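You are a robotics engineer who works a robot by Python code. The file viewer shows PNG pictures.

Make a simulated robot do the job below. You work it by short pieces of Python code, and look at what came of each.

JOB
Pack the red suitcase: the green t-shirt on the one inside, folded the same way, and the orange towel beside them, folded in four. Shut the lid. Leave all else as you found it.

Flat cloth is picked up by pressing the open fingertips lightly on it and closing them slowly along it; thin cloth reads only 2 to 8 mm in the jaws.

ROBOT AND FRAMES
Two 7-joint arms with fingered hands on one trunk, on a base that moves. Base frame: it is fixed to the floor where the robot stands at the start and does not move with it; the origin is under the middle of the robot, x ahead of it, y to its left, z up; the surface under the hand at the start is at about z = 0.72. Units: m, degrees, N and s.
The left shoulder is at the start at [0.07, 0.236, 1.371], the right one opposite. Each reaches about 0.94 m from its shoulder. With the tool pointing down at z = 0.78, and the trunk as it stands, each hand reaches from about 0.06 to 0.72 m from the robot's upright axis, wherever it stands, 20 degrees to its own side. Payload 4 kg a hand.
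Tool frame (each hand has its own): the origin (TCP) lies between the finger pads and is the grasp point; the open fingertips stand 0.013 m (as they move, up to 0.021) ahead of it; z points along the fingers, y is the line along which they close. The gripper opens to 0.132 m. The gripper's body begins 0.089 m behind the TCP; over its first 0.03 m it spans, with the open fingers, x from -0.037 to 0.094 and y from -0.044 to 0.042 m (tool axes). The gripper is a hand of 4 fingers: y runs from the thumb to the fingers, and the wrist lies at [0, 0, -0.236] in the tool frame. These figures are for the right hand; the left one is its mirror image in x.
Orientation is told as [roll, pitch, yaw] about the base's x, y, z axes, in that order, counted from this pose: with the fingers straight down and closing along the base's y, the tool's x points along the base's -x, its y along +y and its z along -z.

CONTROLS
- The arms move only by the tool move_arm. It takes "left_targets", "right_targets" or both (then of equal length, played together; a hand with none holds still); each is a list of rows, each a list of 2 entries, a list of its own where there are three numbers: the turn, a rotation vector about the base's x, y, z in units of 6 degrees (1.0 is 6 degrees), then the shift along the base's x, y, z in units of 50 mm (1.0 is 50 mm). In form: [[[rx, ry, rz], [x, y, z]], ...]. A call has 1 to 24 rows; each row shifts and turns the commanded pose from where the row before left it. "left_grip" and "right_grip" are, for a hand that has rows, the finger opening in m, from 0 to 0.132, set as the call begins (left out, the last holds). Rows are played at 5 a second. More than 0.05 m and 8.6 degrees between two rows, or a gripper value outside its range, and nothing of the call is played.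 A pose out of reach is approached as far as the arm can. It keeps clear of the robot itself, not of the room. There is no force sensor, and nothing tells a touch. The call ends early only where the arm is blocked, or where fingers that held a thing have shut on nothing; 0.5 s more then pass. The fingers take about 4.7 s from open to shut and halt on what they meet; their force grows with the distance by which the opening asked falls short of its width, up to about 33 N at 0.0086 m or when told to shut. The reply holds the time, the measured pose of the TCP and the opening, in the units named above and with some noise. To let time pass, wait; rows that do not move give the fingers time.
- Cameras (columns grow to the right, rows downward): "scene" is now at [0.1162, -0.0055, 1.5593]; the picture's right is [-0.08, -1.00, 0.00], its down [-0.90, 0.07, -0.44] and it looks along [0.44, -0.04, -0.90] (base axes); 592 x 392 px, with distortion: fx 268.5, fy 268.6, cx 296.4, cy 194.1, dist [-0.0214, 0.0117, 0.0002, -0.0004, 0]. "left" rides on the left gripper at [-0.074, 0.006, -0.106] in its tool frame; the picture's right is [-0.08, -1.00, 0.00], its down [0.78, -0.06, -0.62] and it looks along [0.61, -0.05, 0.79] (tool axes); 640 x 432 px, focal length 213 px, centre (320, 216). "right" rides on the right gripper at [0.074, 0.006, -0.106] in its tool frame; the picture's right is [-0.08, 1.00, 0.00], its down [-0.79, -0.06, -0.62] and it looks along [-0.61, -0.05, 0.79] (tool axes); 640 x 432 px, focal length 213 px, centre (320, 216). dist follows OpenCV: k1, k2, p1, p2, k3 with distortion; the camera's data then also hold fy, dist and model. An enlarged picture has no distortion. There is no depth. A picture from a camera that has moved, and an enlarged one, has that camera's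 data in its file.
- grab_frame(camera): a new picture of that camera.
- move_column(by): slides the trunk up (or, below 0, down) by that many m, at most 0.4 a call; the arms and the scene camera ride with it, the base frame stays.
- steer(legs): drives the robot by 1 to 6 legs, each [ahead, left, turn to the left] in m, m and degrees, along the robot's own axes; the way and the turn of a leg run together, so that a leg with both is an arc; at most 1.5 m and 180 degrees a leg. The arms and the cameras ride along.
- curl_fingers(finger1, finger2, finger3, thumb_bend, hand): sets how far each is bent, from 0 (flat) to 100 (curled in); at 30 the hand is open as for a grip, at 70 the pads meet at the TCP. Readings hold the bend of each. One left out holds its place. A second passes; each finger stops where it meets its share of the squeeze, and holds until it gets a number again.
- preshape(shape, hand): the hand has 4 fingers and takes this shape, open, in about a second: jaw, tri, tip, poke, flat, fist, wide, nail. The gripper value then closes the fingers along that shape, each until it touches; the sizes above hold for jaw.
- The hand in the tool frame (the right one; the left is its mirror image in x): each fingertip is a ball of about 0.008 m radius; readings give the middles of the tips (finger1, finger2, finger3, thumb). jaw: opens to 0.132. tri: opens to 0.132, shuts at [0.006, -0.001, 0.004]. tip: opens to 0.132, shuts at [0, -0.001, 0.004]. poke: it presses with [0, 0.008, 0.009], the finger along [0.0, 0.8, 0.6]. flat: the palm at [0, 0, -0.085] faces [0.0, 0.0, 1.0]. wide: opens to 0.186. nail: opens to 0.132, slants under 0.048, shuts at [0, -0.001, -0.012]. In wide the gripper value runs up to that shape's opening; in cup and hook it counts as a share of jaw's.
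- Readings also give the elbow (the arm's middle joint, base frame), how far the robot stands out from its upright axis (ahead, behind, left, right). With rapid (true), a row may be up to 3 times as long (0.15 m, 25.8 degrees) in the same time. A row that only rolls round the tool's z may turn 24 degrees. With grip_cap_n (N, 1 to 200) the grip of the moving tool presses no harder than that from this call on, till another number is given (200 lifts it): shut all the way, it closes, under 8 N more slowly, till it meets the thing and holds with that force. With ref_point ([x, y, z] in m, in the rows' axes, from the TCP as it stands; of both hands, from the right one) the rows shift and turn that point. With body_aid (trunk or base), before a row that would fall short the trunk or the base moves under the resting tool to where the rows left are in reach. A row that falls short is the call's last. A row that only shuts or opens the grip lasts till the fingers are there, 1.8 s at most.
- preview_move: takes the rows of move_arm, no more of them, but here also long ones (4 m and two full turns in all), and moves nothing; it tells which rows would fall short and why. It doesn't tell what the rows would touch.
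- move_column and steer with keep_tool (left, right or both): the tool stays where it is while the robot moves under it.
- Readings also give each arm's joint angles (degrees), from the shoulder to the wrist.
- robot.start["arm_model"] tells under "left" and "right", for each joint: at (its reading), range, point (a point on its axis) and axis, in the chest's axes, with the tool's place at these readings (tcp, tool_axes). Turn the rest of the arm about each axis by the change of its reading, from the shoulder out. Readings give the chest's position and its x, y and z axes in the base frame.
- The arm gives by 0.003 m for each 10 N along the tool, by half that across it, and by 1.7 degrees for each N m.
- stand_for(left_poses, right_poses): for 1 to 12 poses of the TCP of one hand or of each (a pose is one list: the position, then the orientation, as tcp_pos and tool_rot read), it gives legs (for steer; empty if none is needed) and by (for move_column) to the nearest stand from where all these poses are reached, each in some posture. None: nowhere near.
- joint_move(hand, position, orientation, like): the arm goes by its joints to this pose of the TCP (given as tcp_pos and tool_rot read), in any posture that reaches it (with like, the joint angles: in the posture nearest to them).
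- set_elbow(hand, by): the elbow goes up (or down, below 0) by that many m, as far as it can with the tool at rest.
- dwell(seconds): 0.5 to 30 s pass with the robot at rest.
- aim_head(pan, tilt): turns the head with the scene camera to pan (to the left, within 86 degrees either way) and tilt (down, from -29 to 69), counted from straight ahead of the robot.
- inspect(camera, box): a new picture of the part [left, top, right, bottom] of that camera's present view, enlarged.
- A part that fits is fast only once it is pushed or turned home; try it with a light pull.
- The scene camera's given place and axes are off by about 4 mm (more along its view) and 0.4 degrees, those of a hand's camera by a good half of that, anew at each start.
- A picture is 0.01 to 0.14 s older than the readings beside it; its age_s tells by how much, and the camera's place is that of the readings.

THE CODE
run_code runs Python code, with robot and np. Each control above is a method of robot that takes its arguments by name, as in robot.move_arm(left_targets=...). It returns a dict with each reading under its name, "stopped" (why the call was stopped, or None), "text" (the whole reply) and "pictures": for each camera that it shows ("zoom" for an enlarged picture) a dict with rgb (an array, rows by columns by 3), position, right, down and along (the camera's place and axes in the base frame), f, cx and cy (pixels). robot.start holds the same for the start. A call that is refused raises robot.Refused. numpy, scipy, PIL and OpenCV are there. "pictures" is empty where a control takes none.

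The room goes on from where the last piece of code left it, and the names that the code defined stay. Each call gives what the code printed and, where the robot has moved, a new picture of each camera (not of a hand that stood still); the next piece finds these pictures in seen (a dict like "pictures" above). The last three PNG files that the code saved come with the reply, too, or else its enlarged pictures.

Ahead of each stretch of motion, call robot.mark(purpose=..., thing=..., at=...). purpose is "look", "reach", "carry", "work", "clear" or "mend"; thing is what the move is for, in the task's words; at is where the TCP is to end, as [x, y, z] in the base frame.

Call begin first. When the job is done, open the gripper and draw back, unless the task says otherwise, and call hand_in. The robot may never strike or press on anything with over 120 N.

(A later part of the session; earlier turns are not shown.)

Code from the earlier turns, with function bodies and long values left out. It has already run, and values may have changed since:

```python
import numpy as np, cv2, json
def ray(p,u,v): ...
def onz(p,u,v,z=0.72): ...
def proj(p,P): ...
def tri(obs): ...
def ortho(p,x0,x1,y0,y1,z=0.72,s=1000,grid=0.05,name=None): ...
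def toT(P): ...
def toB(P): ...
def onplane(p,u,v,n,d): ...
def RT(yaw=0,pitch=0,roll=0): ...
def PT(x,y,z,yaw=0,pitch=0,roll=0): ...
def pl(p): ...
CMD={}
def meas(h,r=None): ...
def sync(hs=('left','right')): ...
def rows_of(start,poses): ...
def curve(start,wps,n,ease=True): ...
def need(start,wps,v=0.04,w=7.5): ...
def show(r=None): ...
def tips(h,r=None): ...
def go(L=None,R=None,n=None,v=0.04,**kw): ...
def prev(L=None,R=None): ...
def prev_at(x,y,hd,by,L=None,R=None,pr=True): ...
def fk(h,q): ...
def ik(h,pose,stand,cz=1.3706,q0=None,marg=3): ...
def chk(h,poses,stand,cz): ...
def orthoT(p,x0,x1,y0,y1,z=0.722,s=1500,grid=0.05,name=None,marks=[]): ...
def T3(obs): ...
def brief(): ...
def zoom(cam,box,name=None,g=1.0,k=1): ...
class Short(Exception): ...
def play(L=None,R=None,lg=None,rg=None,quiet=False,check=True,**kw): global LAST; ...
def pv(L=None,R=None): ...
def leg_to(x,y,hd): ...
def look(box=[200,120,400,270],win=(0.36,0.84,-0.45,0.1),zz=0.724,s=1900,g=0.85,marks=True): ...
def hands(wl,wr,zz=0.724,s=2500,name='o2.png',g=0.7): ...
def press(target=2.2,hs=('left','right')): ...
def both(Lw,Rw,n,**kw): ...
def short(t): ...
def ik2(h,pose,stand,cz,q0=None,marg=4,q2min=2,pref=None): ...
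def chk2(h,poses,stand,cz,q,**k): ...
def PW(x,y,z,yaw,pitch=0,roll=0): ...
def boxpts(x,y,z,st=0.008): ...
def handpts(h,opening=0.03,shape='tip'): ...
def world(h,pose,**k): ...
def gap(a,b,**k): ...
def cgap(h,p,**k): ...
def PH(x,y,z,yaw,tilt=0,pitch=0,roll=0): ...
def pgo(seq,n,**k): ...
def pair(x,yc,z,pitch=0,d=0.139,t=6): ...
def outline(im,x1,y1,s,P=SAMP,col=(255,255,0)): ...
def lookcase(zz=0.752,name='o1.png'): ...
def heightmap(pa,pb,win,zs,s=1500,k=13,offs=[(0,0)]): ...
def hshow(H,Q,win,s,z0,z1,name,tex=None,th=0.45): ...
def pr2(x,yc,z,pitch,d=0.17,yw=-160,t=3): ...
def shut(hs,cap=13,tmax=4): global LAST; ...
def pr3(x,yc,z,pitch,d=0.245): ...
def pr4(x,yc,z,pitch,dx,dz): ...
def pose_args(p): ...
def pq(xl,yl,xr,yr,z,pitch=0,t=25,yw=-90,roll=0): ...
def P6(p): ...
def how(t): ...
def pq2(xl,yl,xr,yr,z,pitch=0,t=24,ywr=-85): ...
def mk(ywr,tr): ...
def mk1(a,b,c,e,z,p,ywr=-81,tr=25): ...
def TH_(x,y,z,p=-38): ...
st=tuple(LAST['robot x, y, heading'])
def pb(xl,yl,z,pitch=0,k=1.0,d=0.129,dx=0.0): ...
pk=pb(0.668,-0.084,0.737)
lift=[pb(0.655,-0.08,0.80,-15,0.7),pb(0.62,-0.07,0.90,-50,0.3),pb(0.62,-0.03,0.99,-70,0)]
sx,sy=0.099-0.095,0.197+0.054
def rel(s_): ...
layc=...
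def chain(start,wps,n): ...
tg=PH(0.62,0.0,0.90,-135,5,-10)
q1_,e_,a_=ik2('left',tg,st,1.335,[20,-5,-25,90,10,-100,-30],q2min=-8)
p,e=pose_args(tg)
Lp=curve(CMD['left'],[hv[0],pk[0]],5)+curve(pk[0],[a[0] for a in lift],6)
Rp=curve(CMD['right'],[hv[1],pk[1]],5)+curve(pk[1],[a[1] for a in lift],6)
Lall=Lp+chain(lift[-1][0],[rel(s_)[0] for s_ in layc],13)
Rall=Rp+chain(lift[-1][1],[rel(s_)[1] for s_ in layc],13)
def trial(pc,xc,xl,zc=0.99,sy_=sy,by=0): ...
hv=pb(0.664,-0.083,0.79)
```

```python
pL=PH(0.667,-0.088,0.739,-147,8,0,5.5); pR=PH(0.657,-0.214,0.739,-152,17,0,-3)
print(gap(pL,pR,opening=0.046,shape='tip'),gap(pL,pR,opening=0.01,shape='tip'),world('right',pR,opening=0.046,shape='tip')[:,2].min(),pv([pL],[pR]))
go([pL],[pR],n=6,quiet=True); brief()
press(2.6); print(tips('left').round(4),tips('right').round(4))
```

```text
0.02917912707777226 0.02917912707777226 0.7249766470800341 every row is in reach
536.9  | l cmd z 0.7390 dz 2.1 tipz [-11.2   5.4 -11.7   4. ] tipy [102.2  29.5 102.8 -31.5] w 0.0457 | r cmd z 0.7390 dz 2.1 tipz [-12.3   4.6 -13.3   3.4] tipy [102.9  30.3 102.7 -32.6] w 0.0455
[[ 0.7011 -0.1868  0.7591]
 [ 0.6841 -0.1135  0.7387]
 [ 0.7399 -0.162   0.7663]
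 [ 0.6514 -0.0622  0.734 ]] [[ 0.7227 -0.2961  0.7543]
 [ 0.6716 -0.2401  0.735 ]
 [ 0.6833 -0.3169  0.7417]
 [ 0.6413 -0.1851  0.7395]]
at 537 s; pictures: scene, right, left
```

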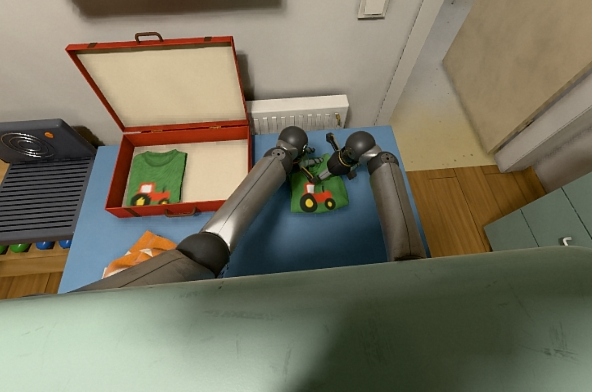

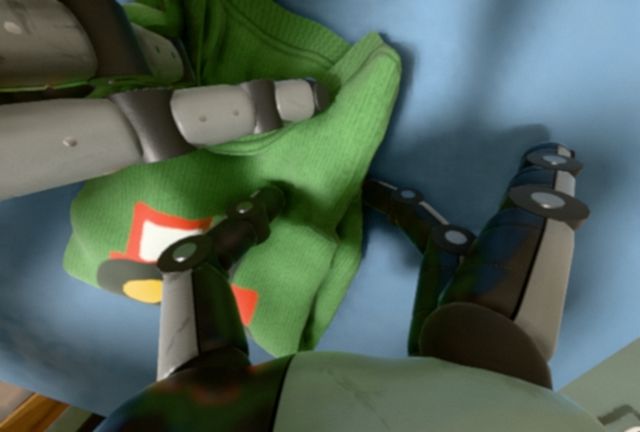

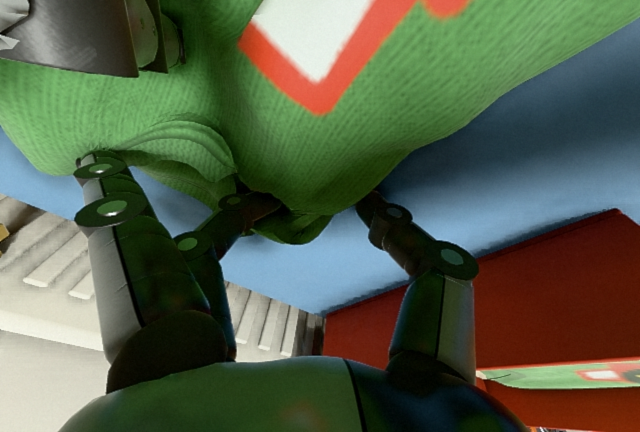

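```python
robot.mark(purpose='carry',thing='green t-shirt',at=[float(v) for v in toB([0.728,0.30,0.778])])
pL=PH(0.667,-0.088,0.737,-147,8,0,8); pR=PH(0.657,-0.214,0.7368,-152,17,0,-5.5)
go([pL],[pR],n=1,quiet=True); brief(); print(tips('left').round(4)[[1,3]],tips('right').round(4)[[1,3]])
shut(['left','right'],cap=14); show()
```

```text
538.8  | l cmd z 0.7370 dz 4.4 tipz [-11.2   6.3 -11.7   2.8] tipy [102.2  31.6 102.8 -32.4] w 0.0457 | r cmd z 0.7368 dz 3.5 tipz [-12.3   4.9 -13.3   4.6] tipy [102.9  31.4 102.7 -33.2] w 0.0457
[[ 0.6854 -0.1146  0.7395]
 [ 0.6509 -0.0609  0.7342]] [[ 0.6733 -0.2405  0.7329]
 [ 0.641  -0.1849  0.739 ]]
542.6  | l cmd z 0.7370 dz 2.8 tipz [-2.2  4.1 -1.8  1.5] tipy [89.6 20.2 89.5 -0.5] w 0.0090 | r cmd z 0.7368 dz 3.5 tipz [ 0.7  2.1 -3.8  3.1] tipy [ 84.2  -1.9  91.9 -25.9] w 0.0122
t 542.6 stopped None base [0.1021, -0.0399, 8.1] chest z 1.335
  left T [ 0.6678 -0.0887  0.7398] rpy [   8.5    7.9 -146.7] err mm [ 0.9 -0.6  2.8] w 0.009 bend [14.0, 63.0, 14.0, 70.0] q [23.1, -8.8, -31.7, 61.5, -4.6, -74.4, -19.8]
  right T [ 0.6563 -0.2142  0.7403] rpy [  -5.3   17.1 -151.7] err mm [-0.7 -0.3  3.5] w 0.0122 bend [19.0, 74.0, 13.0, 60.0] q [11.4, -1.9, 7.5, 77.9, -42.7, -73.8, 96.3]
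at 543 s; pictures: scene, right, left
```

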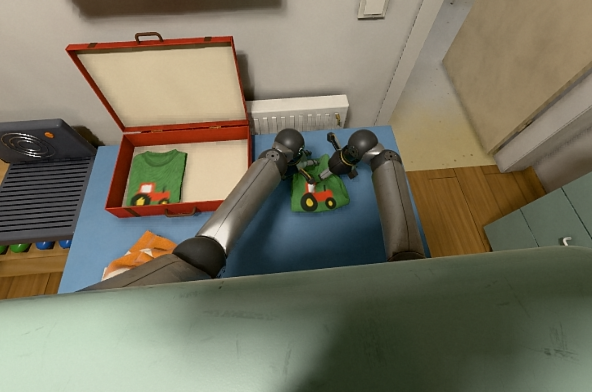

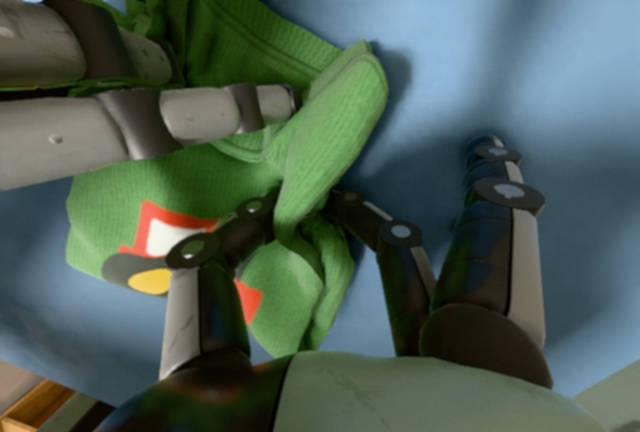

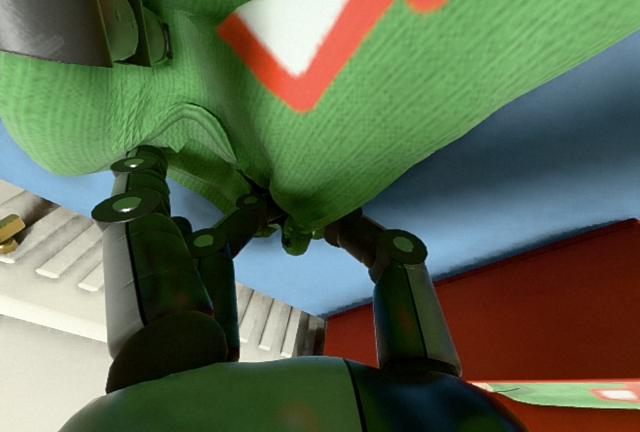

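```python
def pc(xl,yl,z,pitch=0,k=1.0,d=0.13,dx=-0.008):
    return PH(xl,yl,z,-147,8*k-2*(1-k),pitch,8*k),PH(xl+dx,yl-d,z,-152,17*k+6*(1-k),pitch,-5.5*k)
lift=[pc(0.66,-0.086,0.78,-8,0.8,0.127),pc(0.635,-0.08,0.835,-28,0.5)]
print([round(gap(*s_,opening=0.01,shape='tip'),3) for s_ in lift])
pgo(lift,8)
zr=zoom('right',[60,0,420,300],'z3.png',g=0.7,k=1.5)
zs=zoom('scene',[265,125,385,225],'z1.png',g=0.7,k=1.6)
```

```text
[np.float64(0.029), np.float64(0.029)]
t 548.6 stopped None base [0.1021, -0.0399, 8.2] chest z 1.334
  left T [ 0.6355 -0.0793  0.8354] rpy [  20.2   26.  -142.9] err mm [0.4 0.7 0.4] w 0.0086 bend [27.0, 63.0, 17.0, 70.0] q [22.7, 11.7, -61.4, 95.1, 12.1, -78.5, -7.1]
  right T [ 0.6266 -0.2107  0.8353] rpy [  13.2   35.6 -145.5] err mm [-0.3 -0.7  0.3] w 0.0094 bend [26.0, 73.0, 27.0, 60.0] q [-7.1, 15.5, -14.7, 111.4, -15.9, -61.5, 97.8]
at 550 s; pictures: scene, right, left, z3.png, z1.png
```

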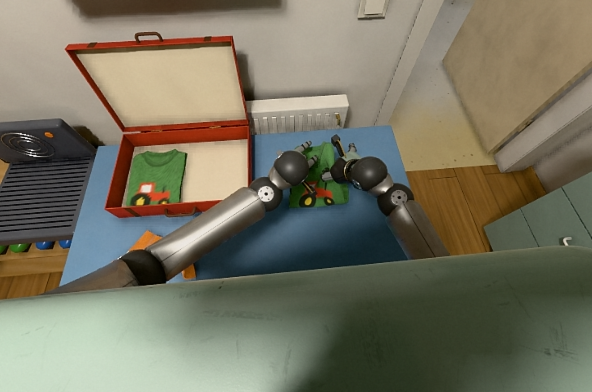

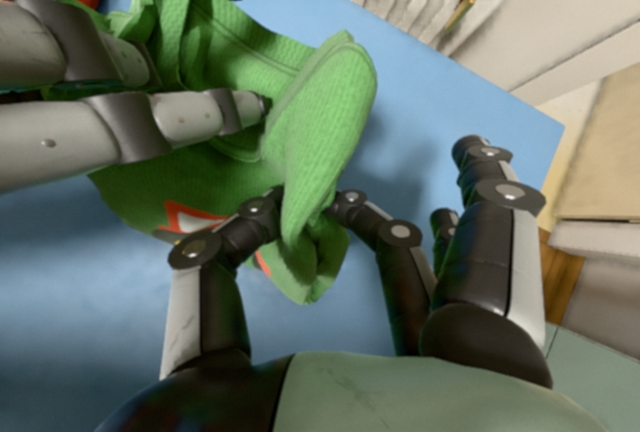

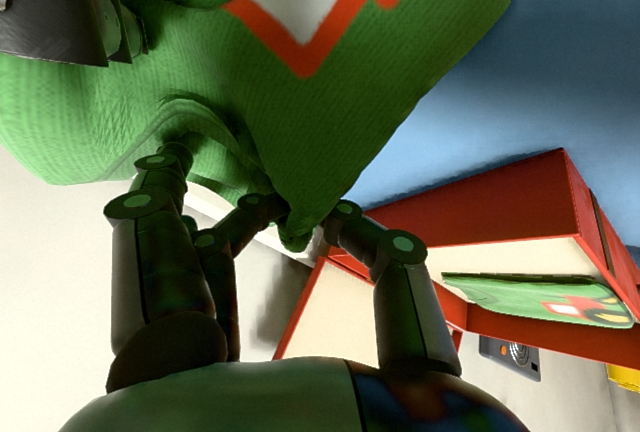

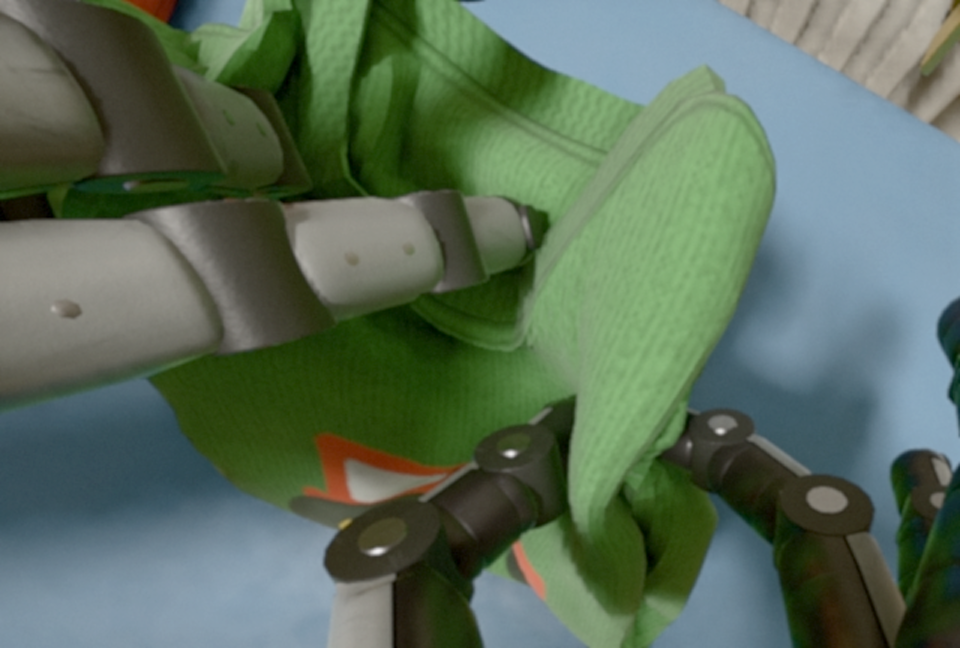

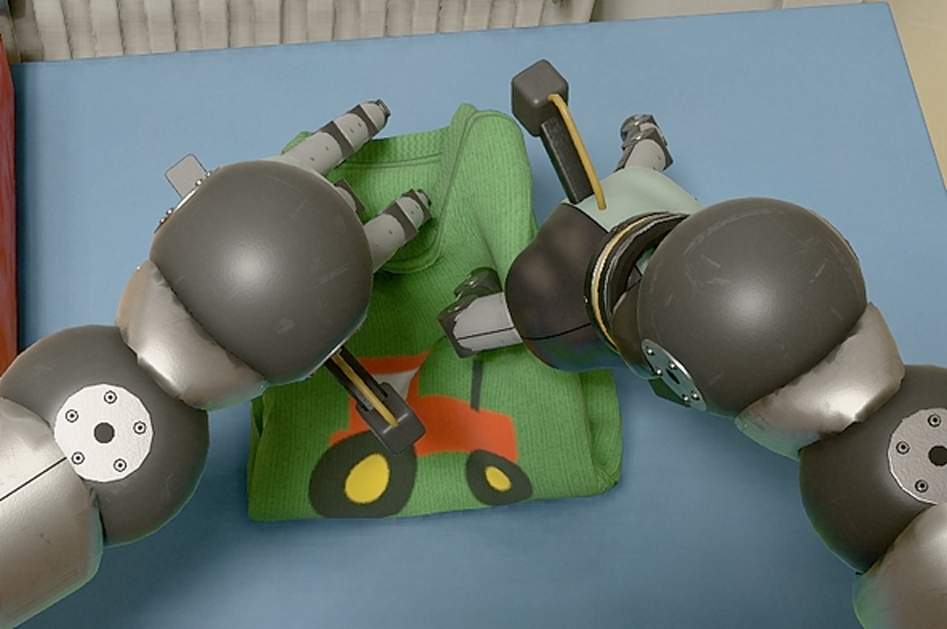

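```python
lift=[pc(0.645,-0.06,0.91,-45,0.2),pc(0.69,-0.0,0.985,-55,0)]
layc=[pc(0.69,0.43,0.975,-55,0),pc(0.63,0.43,0.925,-55,0),pc(0.675,0.43,0.865,-38,0.3),pc(0.715,0.43,0.81,-16,0.7),pc(0.725,0.43,0.778,-5,0.8)]
Lall=curve(CMD['left'],[a[0] for a in lift],8)+curve(lift[-1][0],[rel(s_)[0] for s_ in layc],15); Rall=curve(CMD['right'],[a[1] for a in lift],8)+curve(lift[-1][1],[rel(s_)[1] for s_ in layc],15)
t=pv(Lall,Rall); print(t)
if 'every row' in t:
    pgo(lift,9)
    zs=zoom('scene',[220,70,380,220],'z1.png',g=0.7,k=1.6)
```

```text
every row is in reach
t 556.3 stopped None base [0.1021, -0.0399, 8.2] chest z 1.3347
  left T [0.6904 0.0011 0.9853] rpy [  36.5   41.5 -133.2] err mm [0.3 1.2 0.3] w 0.0086 bend [27.0, 63.0, 17.0, 70.0] q [42.1, 31.3, -77.3, 114.5, 23.4, -79.8, -1.0]
  right T [ 0.6807 -0.1295  0.9854] rpy [  38.1   51.2 -131.7] err mm [-1.3  0.3  0.4] w 0.0092 bend [26.0, 73.0, 27.0, 60.0] q [9.5, 15.8, -49.7, 116.6, 53.5, -55.9, 57.5]
at 557 s; pictures: scene, right, left, z1.png
```

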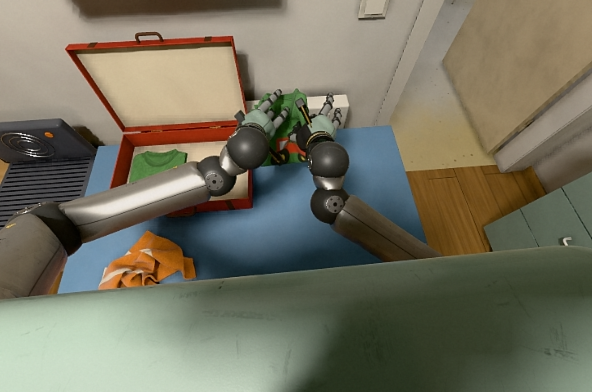

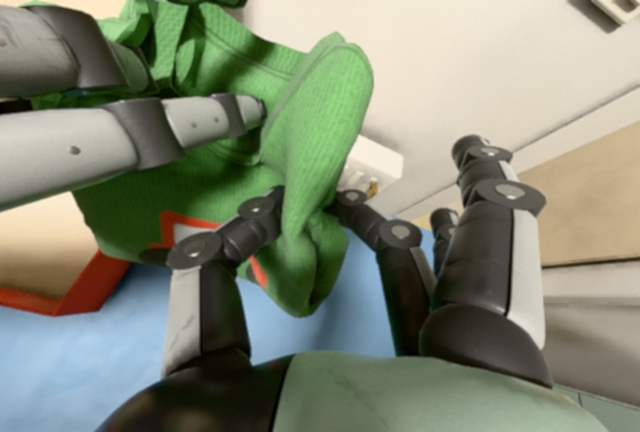

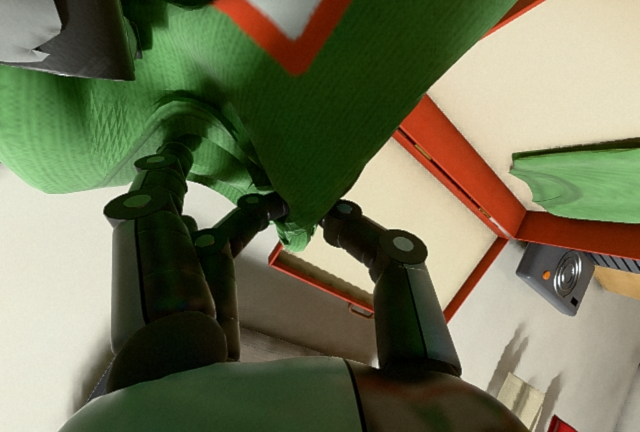

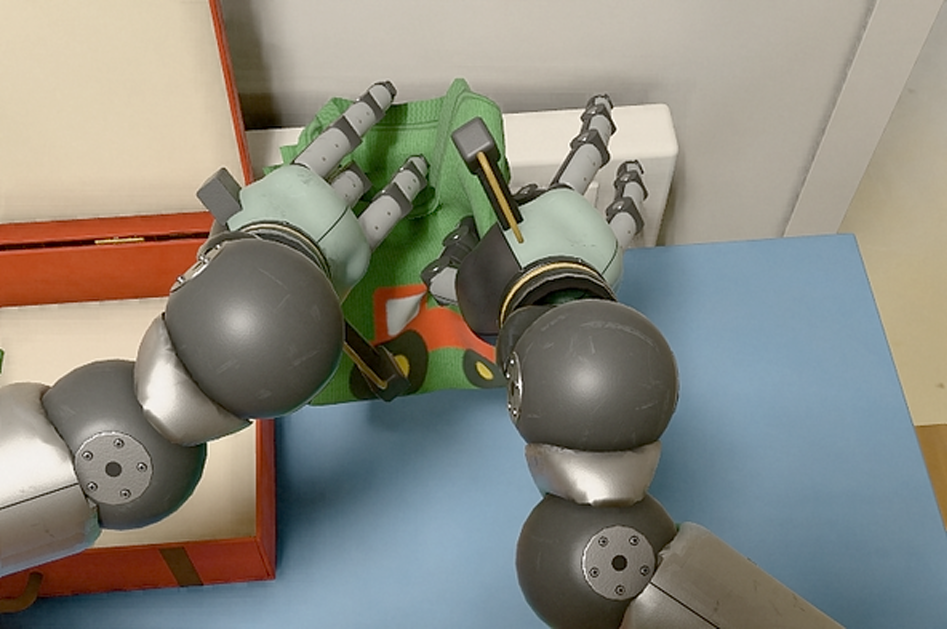

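```python
import inspect as _i
print(layc)
brief()
r=robot.grab_frame(camera='scene')
from PIL import Image
Image.fromarray(r['pictures']['scene']['rgb']).resize((1184,784)).save('s.png')
```

```text
[((array([0.6225, 0.5229, 0.975 ]), Rotation.from_matrix(array([[-0.4276,  0.4274, -0.7965],
                            [-0.6106, -0.7863, -0.0942],
                            [-0.6666,  0.4461,  0.5972]]))), (array([0.6329, 0.3931, 0.975 ]), Rotation.from_matrix(array([[-0.3481,  0.391 , -0.852 ],
                            [-0.5211, -0.8362, -0.1708],
                            [-0.7793,  0.3846,  0.4948]])))), ((array([0.5631, 0.5145, 0.925 ]), Rotation.from_matrix(array([[-0.4276,  0.4274, -0.7965],
                            [-0.6106, -0.7863, -0.0942],
                            [-0.6666,  0.4461,  0.5972]]))), (array([0.5735, 0.3846, 0.925 ]), Rotation.from_matrix(array([[-0.3481,  0.391 , -0.852 ],
                            [-0.5211, -0.8362, -0.1708],
                            [-0.7793,  0.3846,  0.4948]])))), ((array([0.6077, 0.5208, 0.865 ]), Rotation.from_matrix(array([[-0.5668,  0.5167, -0.6417],
                            [-0.6307, -0.7733, -0.0654],
                            [-0.53  ,  0.3676,  0.7642]]))), (array([0.6181, 0.391 , 0.865 ]), Rotation.from_matrix(array([[-0.516 ,  0.5107, -0.6877],
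                            [-0.5414, -0.8166, -0.2002],
                            [-0.6638,  0.2691,  0.6978]])))), ((array([0.6473, 0.5265, 0.81  ]), Rotation.from_matrix(array([[-0.6949,  0.6008, -0.3952],
                            [-0.6469, -0.7623, -0.0213],
                            [-0.3141,  0.2409,  0.9183]]))), (array([0.6577, 0.3966, 0.81  ]), Rotation.from_matrix(array([[-0.6875,  0.6   , -0.4091],
                            [-0.5586, -0.7969, -0.2302],
                            [-0.4641,  0.0703,  0.883 ]])))), ((array([0.6572, 0.5279, 0.778 ]), Rotation.from_matrix(array([[-0.7373,  0.6329, -0.2363],
                            [-0.652 , -0.7582,  0.0037],
                            [-0.1768,  0.1568,  0.9717]]))), (array([0.6676, 0.398 , 0.778 ]), Rotation.from_matrix(array([[-0.7559,  0.6079, -0.2431],
                            [-0.5661, -0.7934, -0.2238],
                            [-0.3289, -0.0316,  0.9438]]))))]
556.3  | l cmd z 0.9850 dz 0.3 tipz [ 4.5  5.1 -0.1  1.5] tipy [77.5 19.4 86.2 -0.5] w 0.0086 | r cmd z 0.9850 dz 0.4 tipz [3.3 4.2 4.3 2.1] tipy [ 78.   -0.7  77.2 -24.7] w 0.0092
at 557 s; pictures: s.png
```

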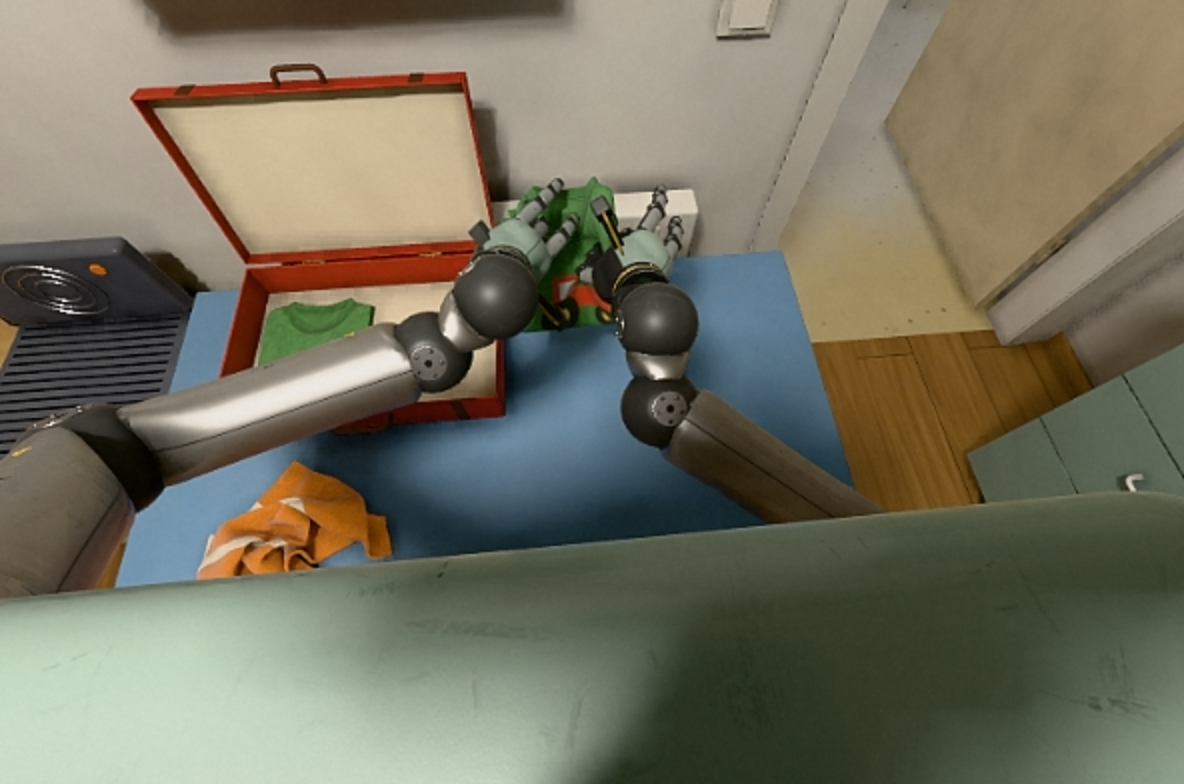

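```python
robot.mark(purpose='carry',thing='green t-shirt',at=[float(v) for v in toB([0.69,0.25,0.985])])
LAST=robot.steer(legs=[leg_to(0.0702,0.2087,8.2)]); sync(); show()
print(toT([LAST['robot x, y, heading'][0],LAST['robot x, y, heading'][1],0]))
print(pv([s[0] for s in layc],[s[1] for s in layc]))
```

```text
t 559.7 stopped None base [0.0691, 0.2085, 8.1] chest z 1.3347
  left T [0.6937 0.2507 0.9846] rpy [  36.6   41.5 -133.2] err mm [0. 0. 0.] w 0.0086 bend [27.0, 63.0, 17.0, 70.0] q [42.2, 31.3, -77.5, 114.4, 23.5, -79.8, -0.8]
  right T [0.6847 0.1203 0.9853] rpy [  38.1   51.1 -131.6] err mm [0. 0. 0.] w 0.0092 bend [26.0, 73.0, 27.0, 60.0] q [9.5, 15.8, -49.6, 116.5, 53.4, -55.9, 57.6]
[0.0978 0.1967 0.    ]
every row is in reach
at 560 s; pictures: scene, right, left
```

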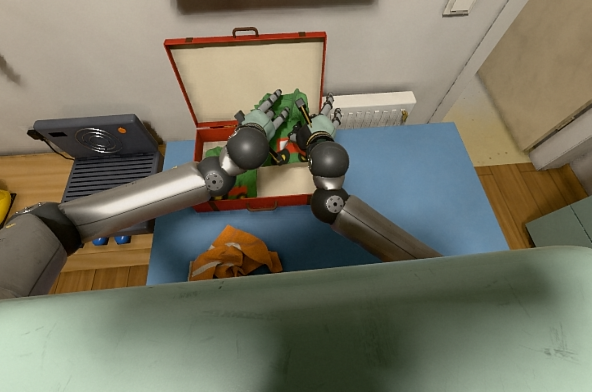

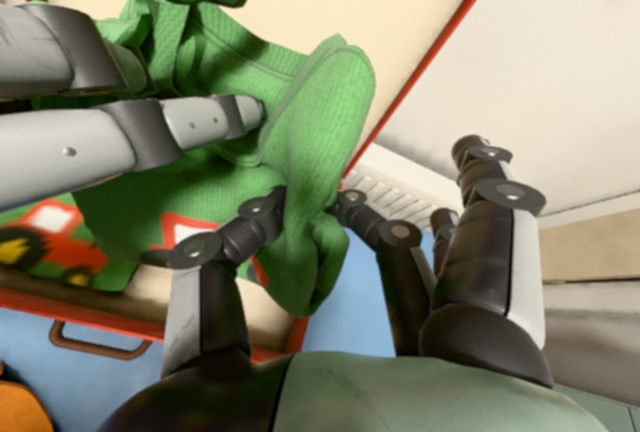

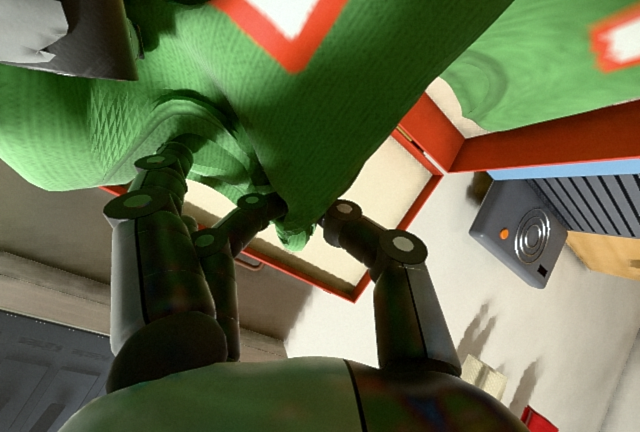

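```python
for y in (0.43,0.437,0.445):
    for (x,z,p,k) in ((0.63,0.90,-55,0),(0.675,0.865,-38,0.3),(0.715,0.81,-16,0.7),(0.725,0.79,-8,0.8),(0.725,0.778,-5,0.8),(0.725,0.778,-5,1.3)):
        l,r=pc(x,y,z,p,k)
        print(y,x,z,k,'closed',round(cgap('left',l,opening=0.009,shape='tip'),4),'0.022',round(cgap('left',l,opening=0.022,shape='tip'),4),'0.03',round(cgap('left',l,opening=0.03,shape='tip'),4),'R',round(cgap('right',r,opening=0.03,shape='tip'),4))
```

```text
0.43 0.63 0.9 0 closed 0.0929 0.022 0.0889 0.03 0.0865 R 0.0916
0.43 0.675 0.865 0.3 closed 0.0632 0.022 0.0587 0.03 0.0561 R 0.0898
0.43 0.715 0.81 0.7 closed 0.0204 0.022 0.0153 0.03 0.0124 R 0.0693
0.43 0.725 0.79 0.8 closed 0.0124 0.022 0.0073 0.03 0.0042 R 0.0436
0.43 0.725 0.778 0.8 closed 0.0088 0.022 0.0047 0.03 0.0023 R 0.041
0.43 0.725 0.778 1.3 closed 0.0069 0.022 0.0032 0.03 0.0012 R 0.04
0.437 0.63 0.9 0 closed 0.0914 0.022 0.0876 0.03 0.0853 R 0.0916
0.437 0.675 0.865 0.3 closed 0.0603 0.022 0.0563 0.03 0.0539 R 0.0898
0.437 0.715 0.81 0.7 closed 0.0155 0.022 0.0109 0.03 0.0084 R 0.0693
0.437 0.725 0.79 0.8 closed 0.0056 0.022 0.0009 0.03 0.0011 R 0.0436
0.437 0.725 0.778 0.8 closed 0.0021 0.022 0.001 0.03 0.0008 R 0.0411
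0.437 0.725 0.778 1.3 closed 0.0009 0.022 0.0008 0.03 0.0006 R 0.04
0.445 0.63 0.9 0 closed 0.09 0.022 0.0865 0.03 0.0844 R 0.0916
0.445 0.675 0.865 0.3 closed 0.0578 0.022 0.0544 0.03 0.0524 R 0.0898
0.445 0.715 0.81 0.7 closed 0.0107 0.022 0.0063 0.03 0.0053 R 0.0693
0.445 0.725 0.79 0.8 closed 0.0011 0.022 0.0004 0.03 0.0011 R 0.0436
0.445 0.725 0.778 0.8 closed 0.0006 0.022 0.0005 0.03 0.0008 R 0.0411
0.445 0.725 0.778 1.3 closed 0.0006 0.022 0.0007 0.03 0.0006 R 0.04
at 560 s; pictures: none, as the robot has not moved
```

```python
robot.mark(purpose='carry',thing='green t-shirt',at=[float(v) for v in toB([0.635,0.44,0.925])])
pgo([pc(0.685,0.36,0.985,-55,0),pc(0.66,0.43,0.965,-55,0),pc(0.635,0.44,0.925,-55,0)],12)
z=zoom('scene',[150,110,330,230],'z1.png')
for h in ('left','right'):
    p=robot.grab_frame(camera=h)['pictures'][h]
    Image.fromarray((255*(p['rgb']/255)**0.7).astype(np.uint8)).resize((1280,864)).save(h+'.png')
```

```text
t 563.7 stopped None base [0.0691, 0.2085, 8.0] chest z 1.3347
  left T [0.6344 0.4389 0.9254] rpy [  36.6   42.  -133.2] err mm [-0.5 -1.2  0.4] w 0.0086 bend [27.0, 63.0, 17.0, 70.0] q [1.7, 52.8, -42.2, 124.4, 15.7, -54.8, -7.4]
  right T [0.6271 0.3088 0.9255] rpy [  37.9   51.1 -131.8] err mm [ 0.2 -1.2  0.5] w 0.0092 bend [26.0, 73.0, 27.0, 60.0] q [17.9, -5.0, -76.5, 89.2, 77.0, -47.4, 59.0]
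at 564 s; pictures: scene, right, left, z1.png, left.png, right.png
```

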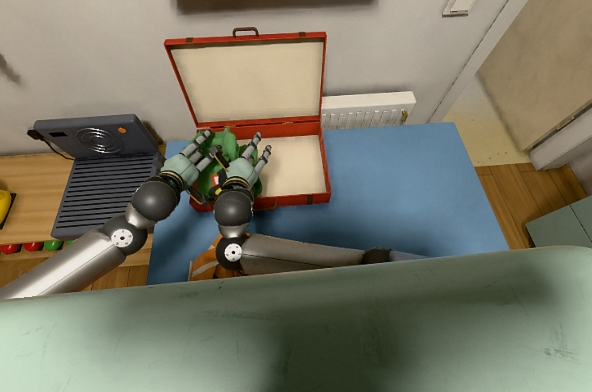

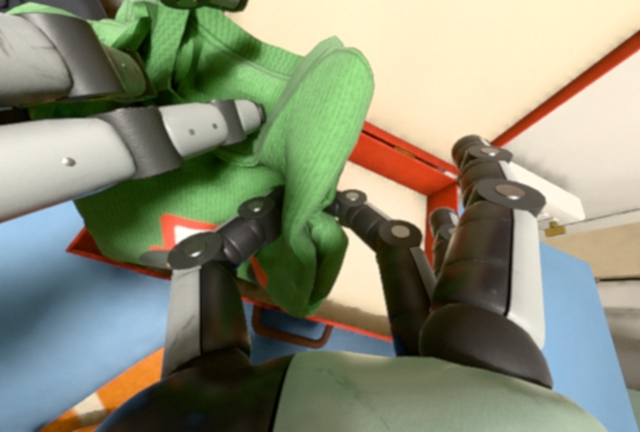

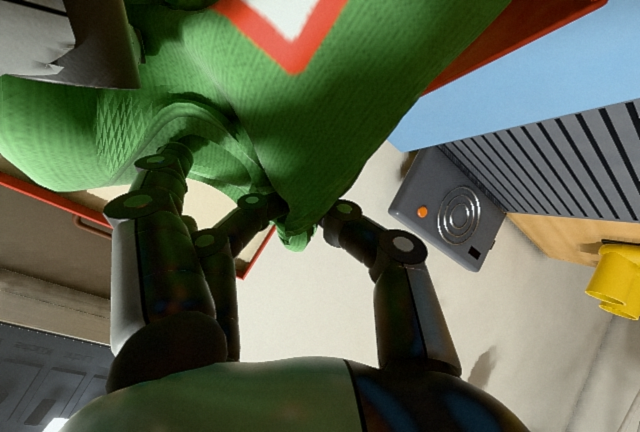

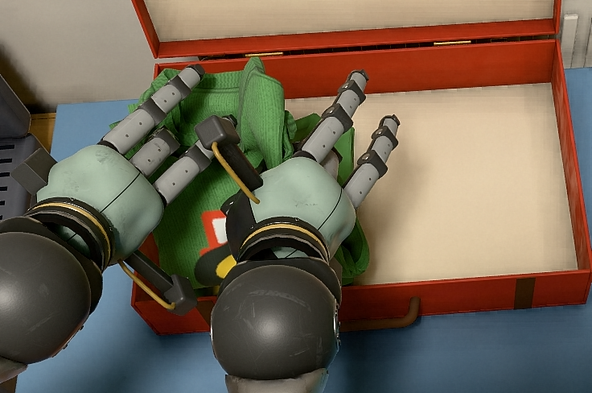

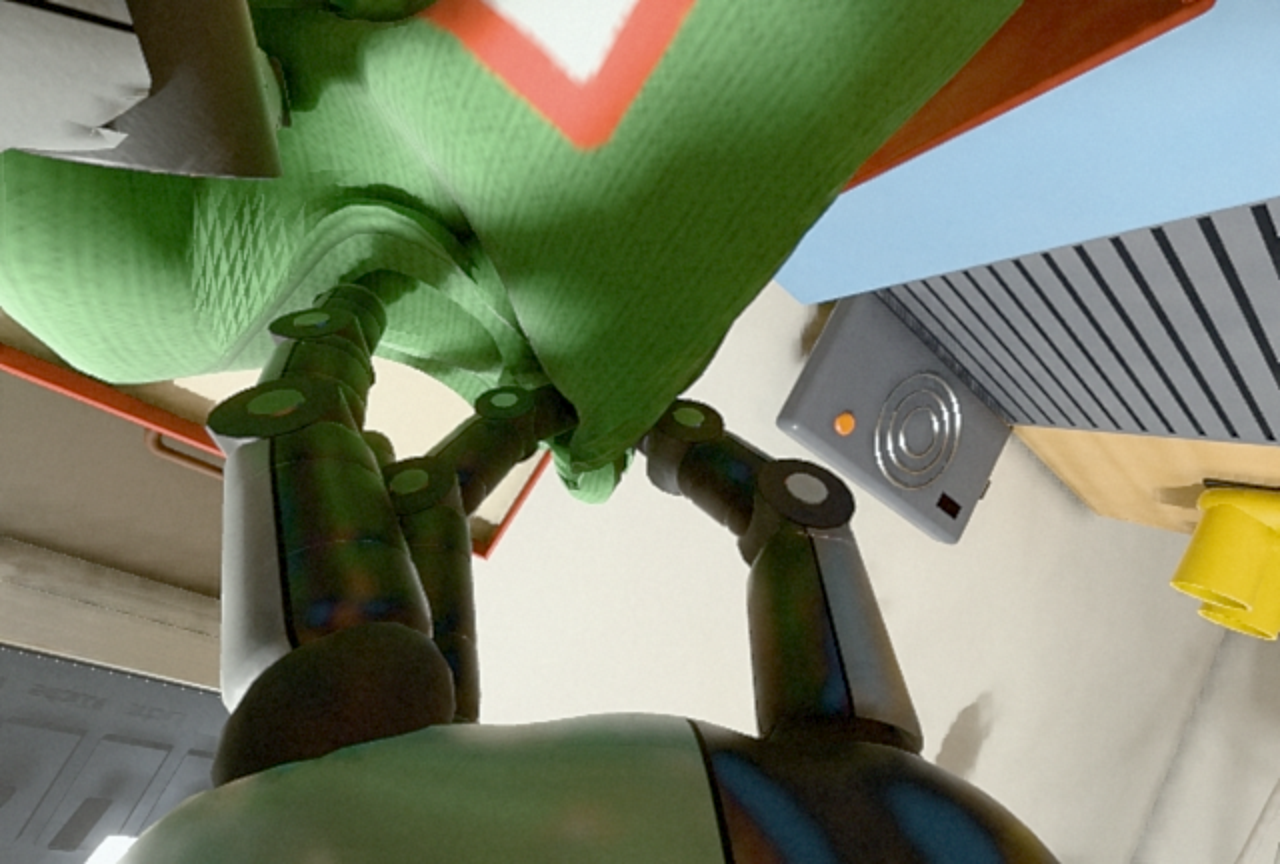

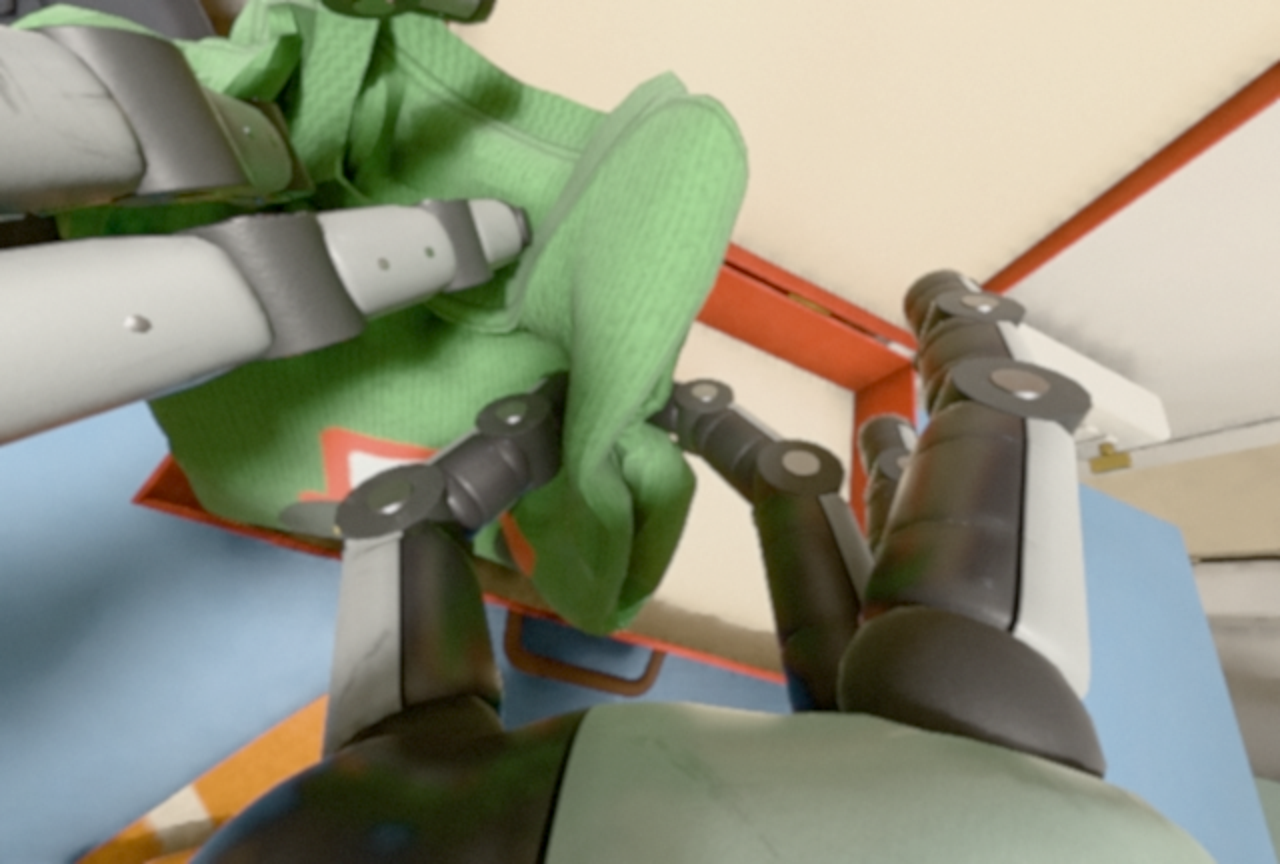

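```python
pr_=robot.grab_frame(camera='right')['pictures']['right']
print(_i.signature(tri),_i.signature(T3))
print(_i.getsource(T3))
z=zoom('scene',[180,160,280,226],'z1.png')
zr=zoom('right',[60,170,400,396],'z2.png')
print(z['rgb'].shape,zr['rgb'].shape)
```

```text
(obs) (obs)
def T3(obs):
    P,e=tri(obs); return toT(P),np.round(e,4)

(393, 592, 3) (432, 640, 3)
at 564 s; pictures: z1.png, z2.png
```

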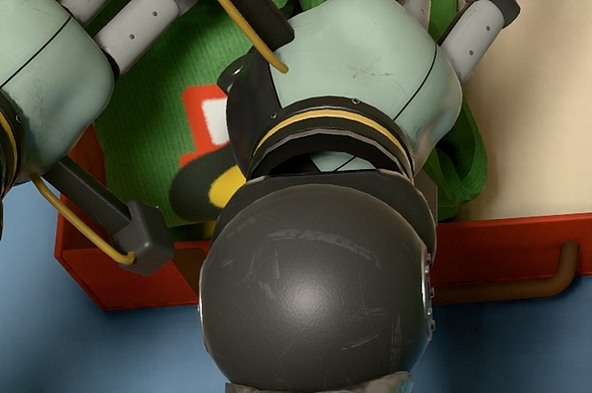

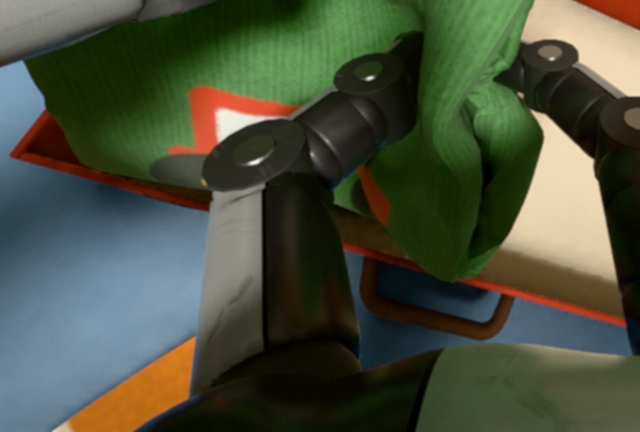

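```python
try:
    print('right corner',T3([(z,455,218),(zr,455,280)]))
    print('left corner',T3([(z,110,205),(zr,85,165)]))
    print('wheel', T3([(z,172,195),(zr,152,168)]))
    print('cab corner', T3([(z,183,90),(zr,193,88)]))
    print('rim corner', T3([(z,55,252),(zr,10,155)]))
except Exception as e:
    print(e)
print(toT(zr['position']))
```

```text
right corner (array([0.5603, 0.2774, 0.8156]), array([0.005, 0.005]))
left corner (array([0.5707, 0.4445, 0.8264]), array([0.0031, 0.0031]))
wheel (array([0.5756, 0.4185, 0.8262]), array([0.0005, 0.0005]))
cab corner (array([0.6019, 0.3989, 0.8806]), array([0.0002, 0.0002]))
rim corner (array([0.5659, 0.4863, 0.792 ]), array([0.0005, 0.0005]))
[0.568  0.3336 1.0372]
at 564 s; pictures: none, as the robot has not moved
```

```python
seq=[pc(0.662,0.446,0.905,-55,0),pc(0.668,0.447,0.866,-55,0),pc(0.692,0.445,0.843,-41,0.25)]
print([round(cgap('left',s[0],opening=0.009,shape='tip'),3) for s in seq])
robot.mark(purpose='carry',thing='green t-shirt',at=[float(v) for v in toB([0.725,0.433,0.778])])
pgo(seq,11)
z=zoom('scene',[180,125,300,215],'z1.png')
zr=zoom('right',[0,0,480,324],'z2.png')
zl=zoom('left',[160,0,640,324],'z3.png')
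```

```text
[np.float64(0.095), np.float64(0.056), np.float64(0.037)]
t 567.0 stopped None base [0.0691, 0.2085, 8.0] chest z 1.3351
  left T [0.6913 0.444  0.8429] rpy [  27.6   33.9 -138.8] err mm [-0.6 -1.1 -0.1] w 0.0086 bend [27.0, 63.0, 17.0, 70.0] q [10.0, 41.8, -35.5, 104.4, -14.5, -51.9, 6.8]
  right T [0.6844 0.3139 0.8435] rpy [  24.1   43.5 -140.1] err mm [ 0.5 -1.   0.5] w 0.0092 bend [26.0, 73.0, 27.0, 60.0] q [19.7, -5.3, -63.4, 76.3, 45.0, -53.1, 81.2]
at 568 s; pictures: scene, right, left, z1.png, z2.png, z3.png
```

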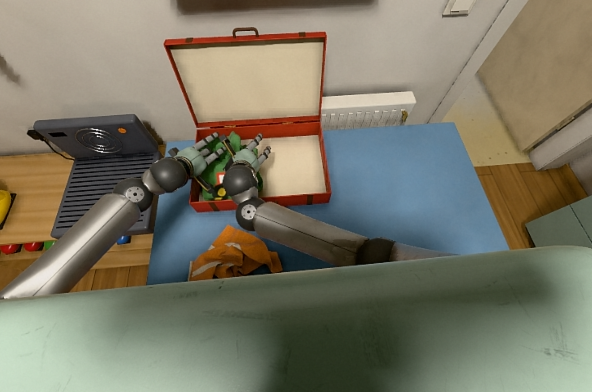

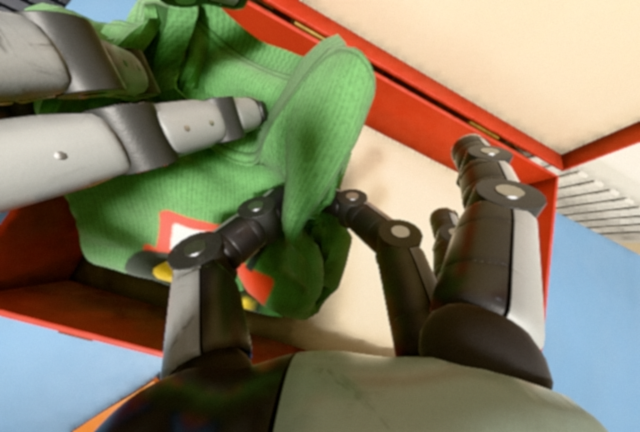

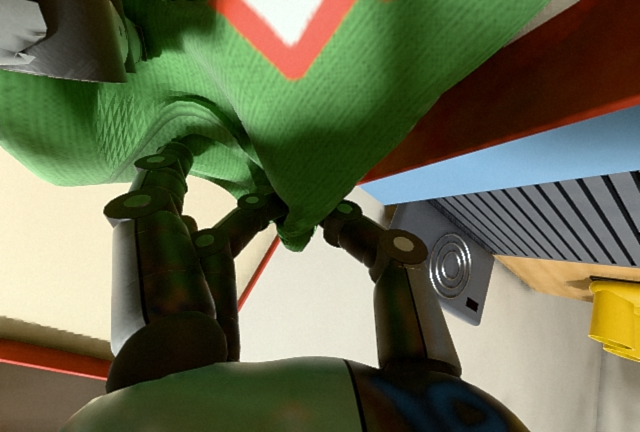

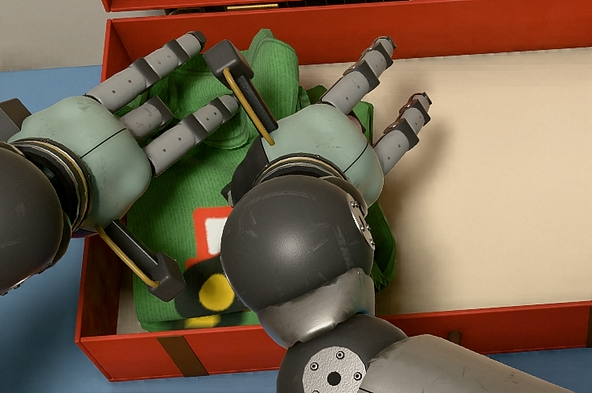

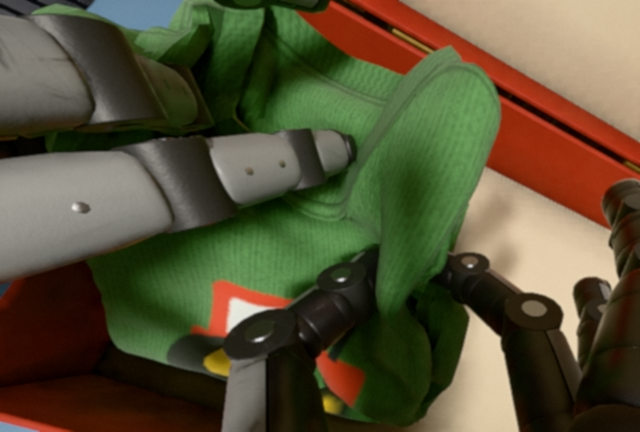

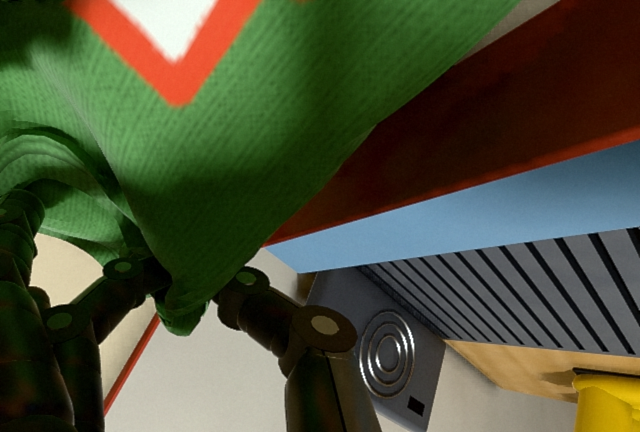

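```python
print('cab',T3([(z,194,209),(zr,215,280)]))
print('wheel left',T3([(z,178,295),(zr,166,355)]))
print('left corner',T3([(z,138,300),(zr,112,340)]))
print('right corner',T3([(z,385,290),(zr,410,425)]))
print('fold edge on z=.76', toT(onz(z,205,316,0.76)), 'model edge',toT(onz(z,200,329,0.745)))
print('neck R',T3([(z,265,30),(zr,450,46)]))
```

```text
cab (array([0.6504, 0.4039, 0.8115]), array([0.0002, 0.0002]))
wheel left (array([0.6034, 0.424 , 0.7732]), array([0.0011, 0.0011]))
left corner (array([0.6024, 0.4523, 0.7717]), array([0.0006, 0.0006]))
right corner (array([0.6026, 0.2758, 0.759 ]), array([0.0008, 0.0008]))
fold edge on z=.76 [0.5912 0.4065 0.76  ] model edge [0.5883 0.4139 0.745 ]
neck R (array([0.7332, 0.3381, 0.8992]), array([0.0011, 0.0011]))
at 568 s; pictures: none, as the robot has not moved
```

```python
seq=[pc(0.712,0.439,0.813,-25,0.55),pc(0.724,0.433,0.787,-10,0.75),pc(0.727,0.430,0.772,-3,0.8)]
print([round(cgap('left',s[0],opening=0.009,shape='tip'),3) for s in seq],[round(cgap('right',s[1],opening=0.009,shape='tip'),3) for s in seq])
print(pv([s[0] for s in seq],[s[1] for s in seq]))
if min(cgap('left',s[0],opening=0.009,shape='tip') for s in seq)>0.005:
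    pgo(seq,9)
    z=zoom('scene',[180,125,300,215],'z1.png')
    zr=zoom('right',[0,0,480,324],'z2.png')
    zl=zoom('left',[60,0,540,324],'z3.png')
```

```text
[np.float64(0.015), np.float64(0.008), np.float64(0.007)] [np.float64(0.075), np.float64(0.045), np.float64(0.039)]
every row is in reach
t 570.5 stopped None base [0.0691, 0.2085, 8.0] chest z 1.3345
  left T [0.7263 0.4284 0.7726] rpy [   7.8    8.5 -146.9] err mm [-0.5 -1.6  0.6] w 0.0085 bend [27.0, 64.0, 17.0, 70.0] q [33.0, 18.4, -21.3, 61.6, -63.2, -60.8, 17.5]
  right T [0.7193 0.2995 0.7723] rpy [  -2.9   17.3 -151.9] err mm [ 0.3 -0.4  0.3] w 0.0077 bend [26.0, 73.0, 27.0, 61.0] q [33.3, -12.7, -30.4, 49.5, -19.9, -65.2, 114.0]
at 572 s; pictures: scene, right, left, z1.png, z2.png, z3.png
```

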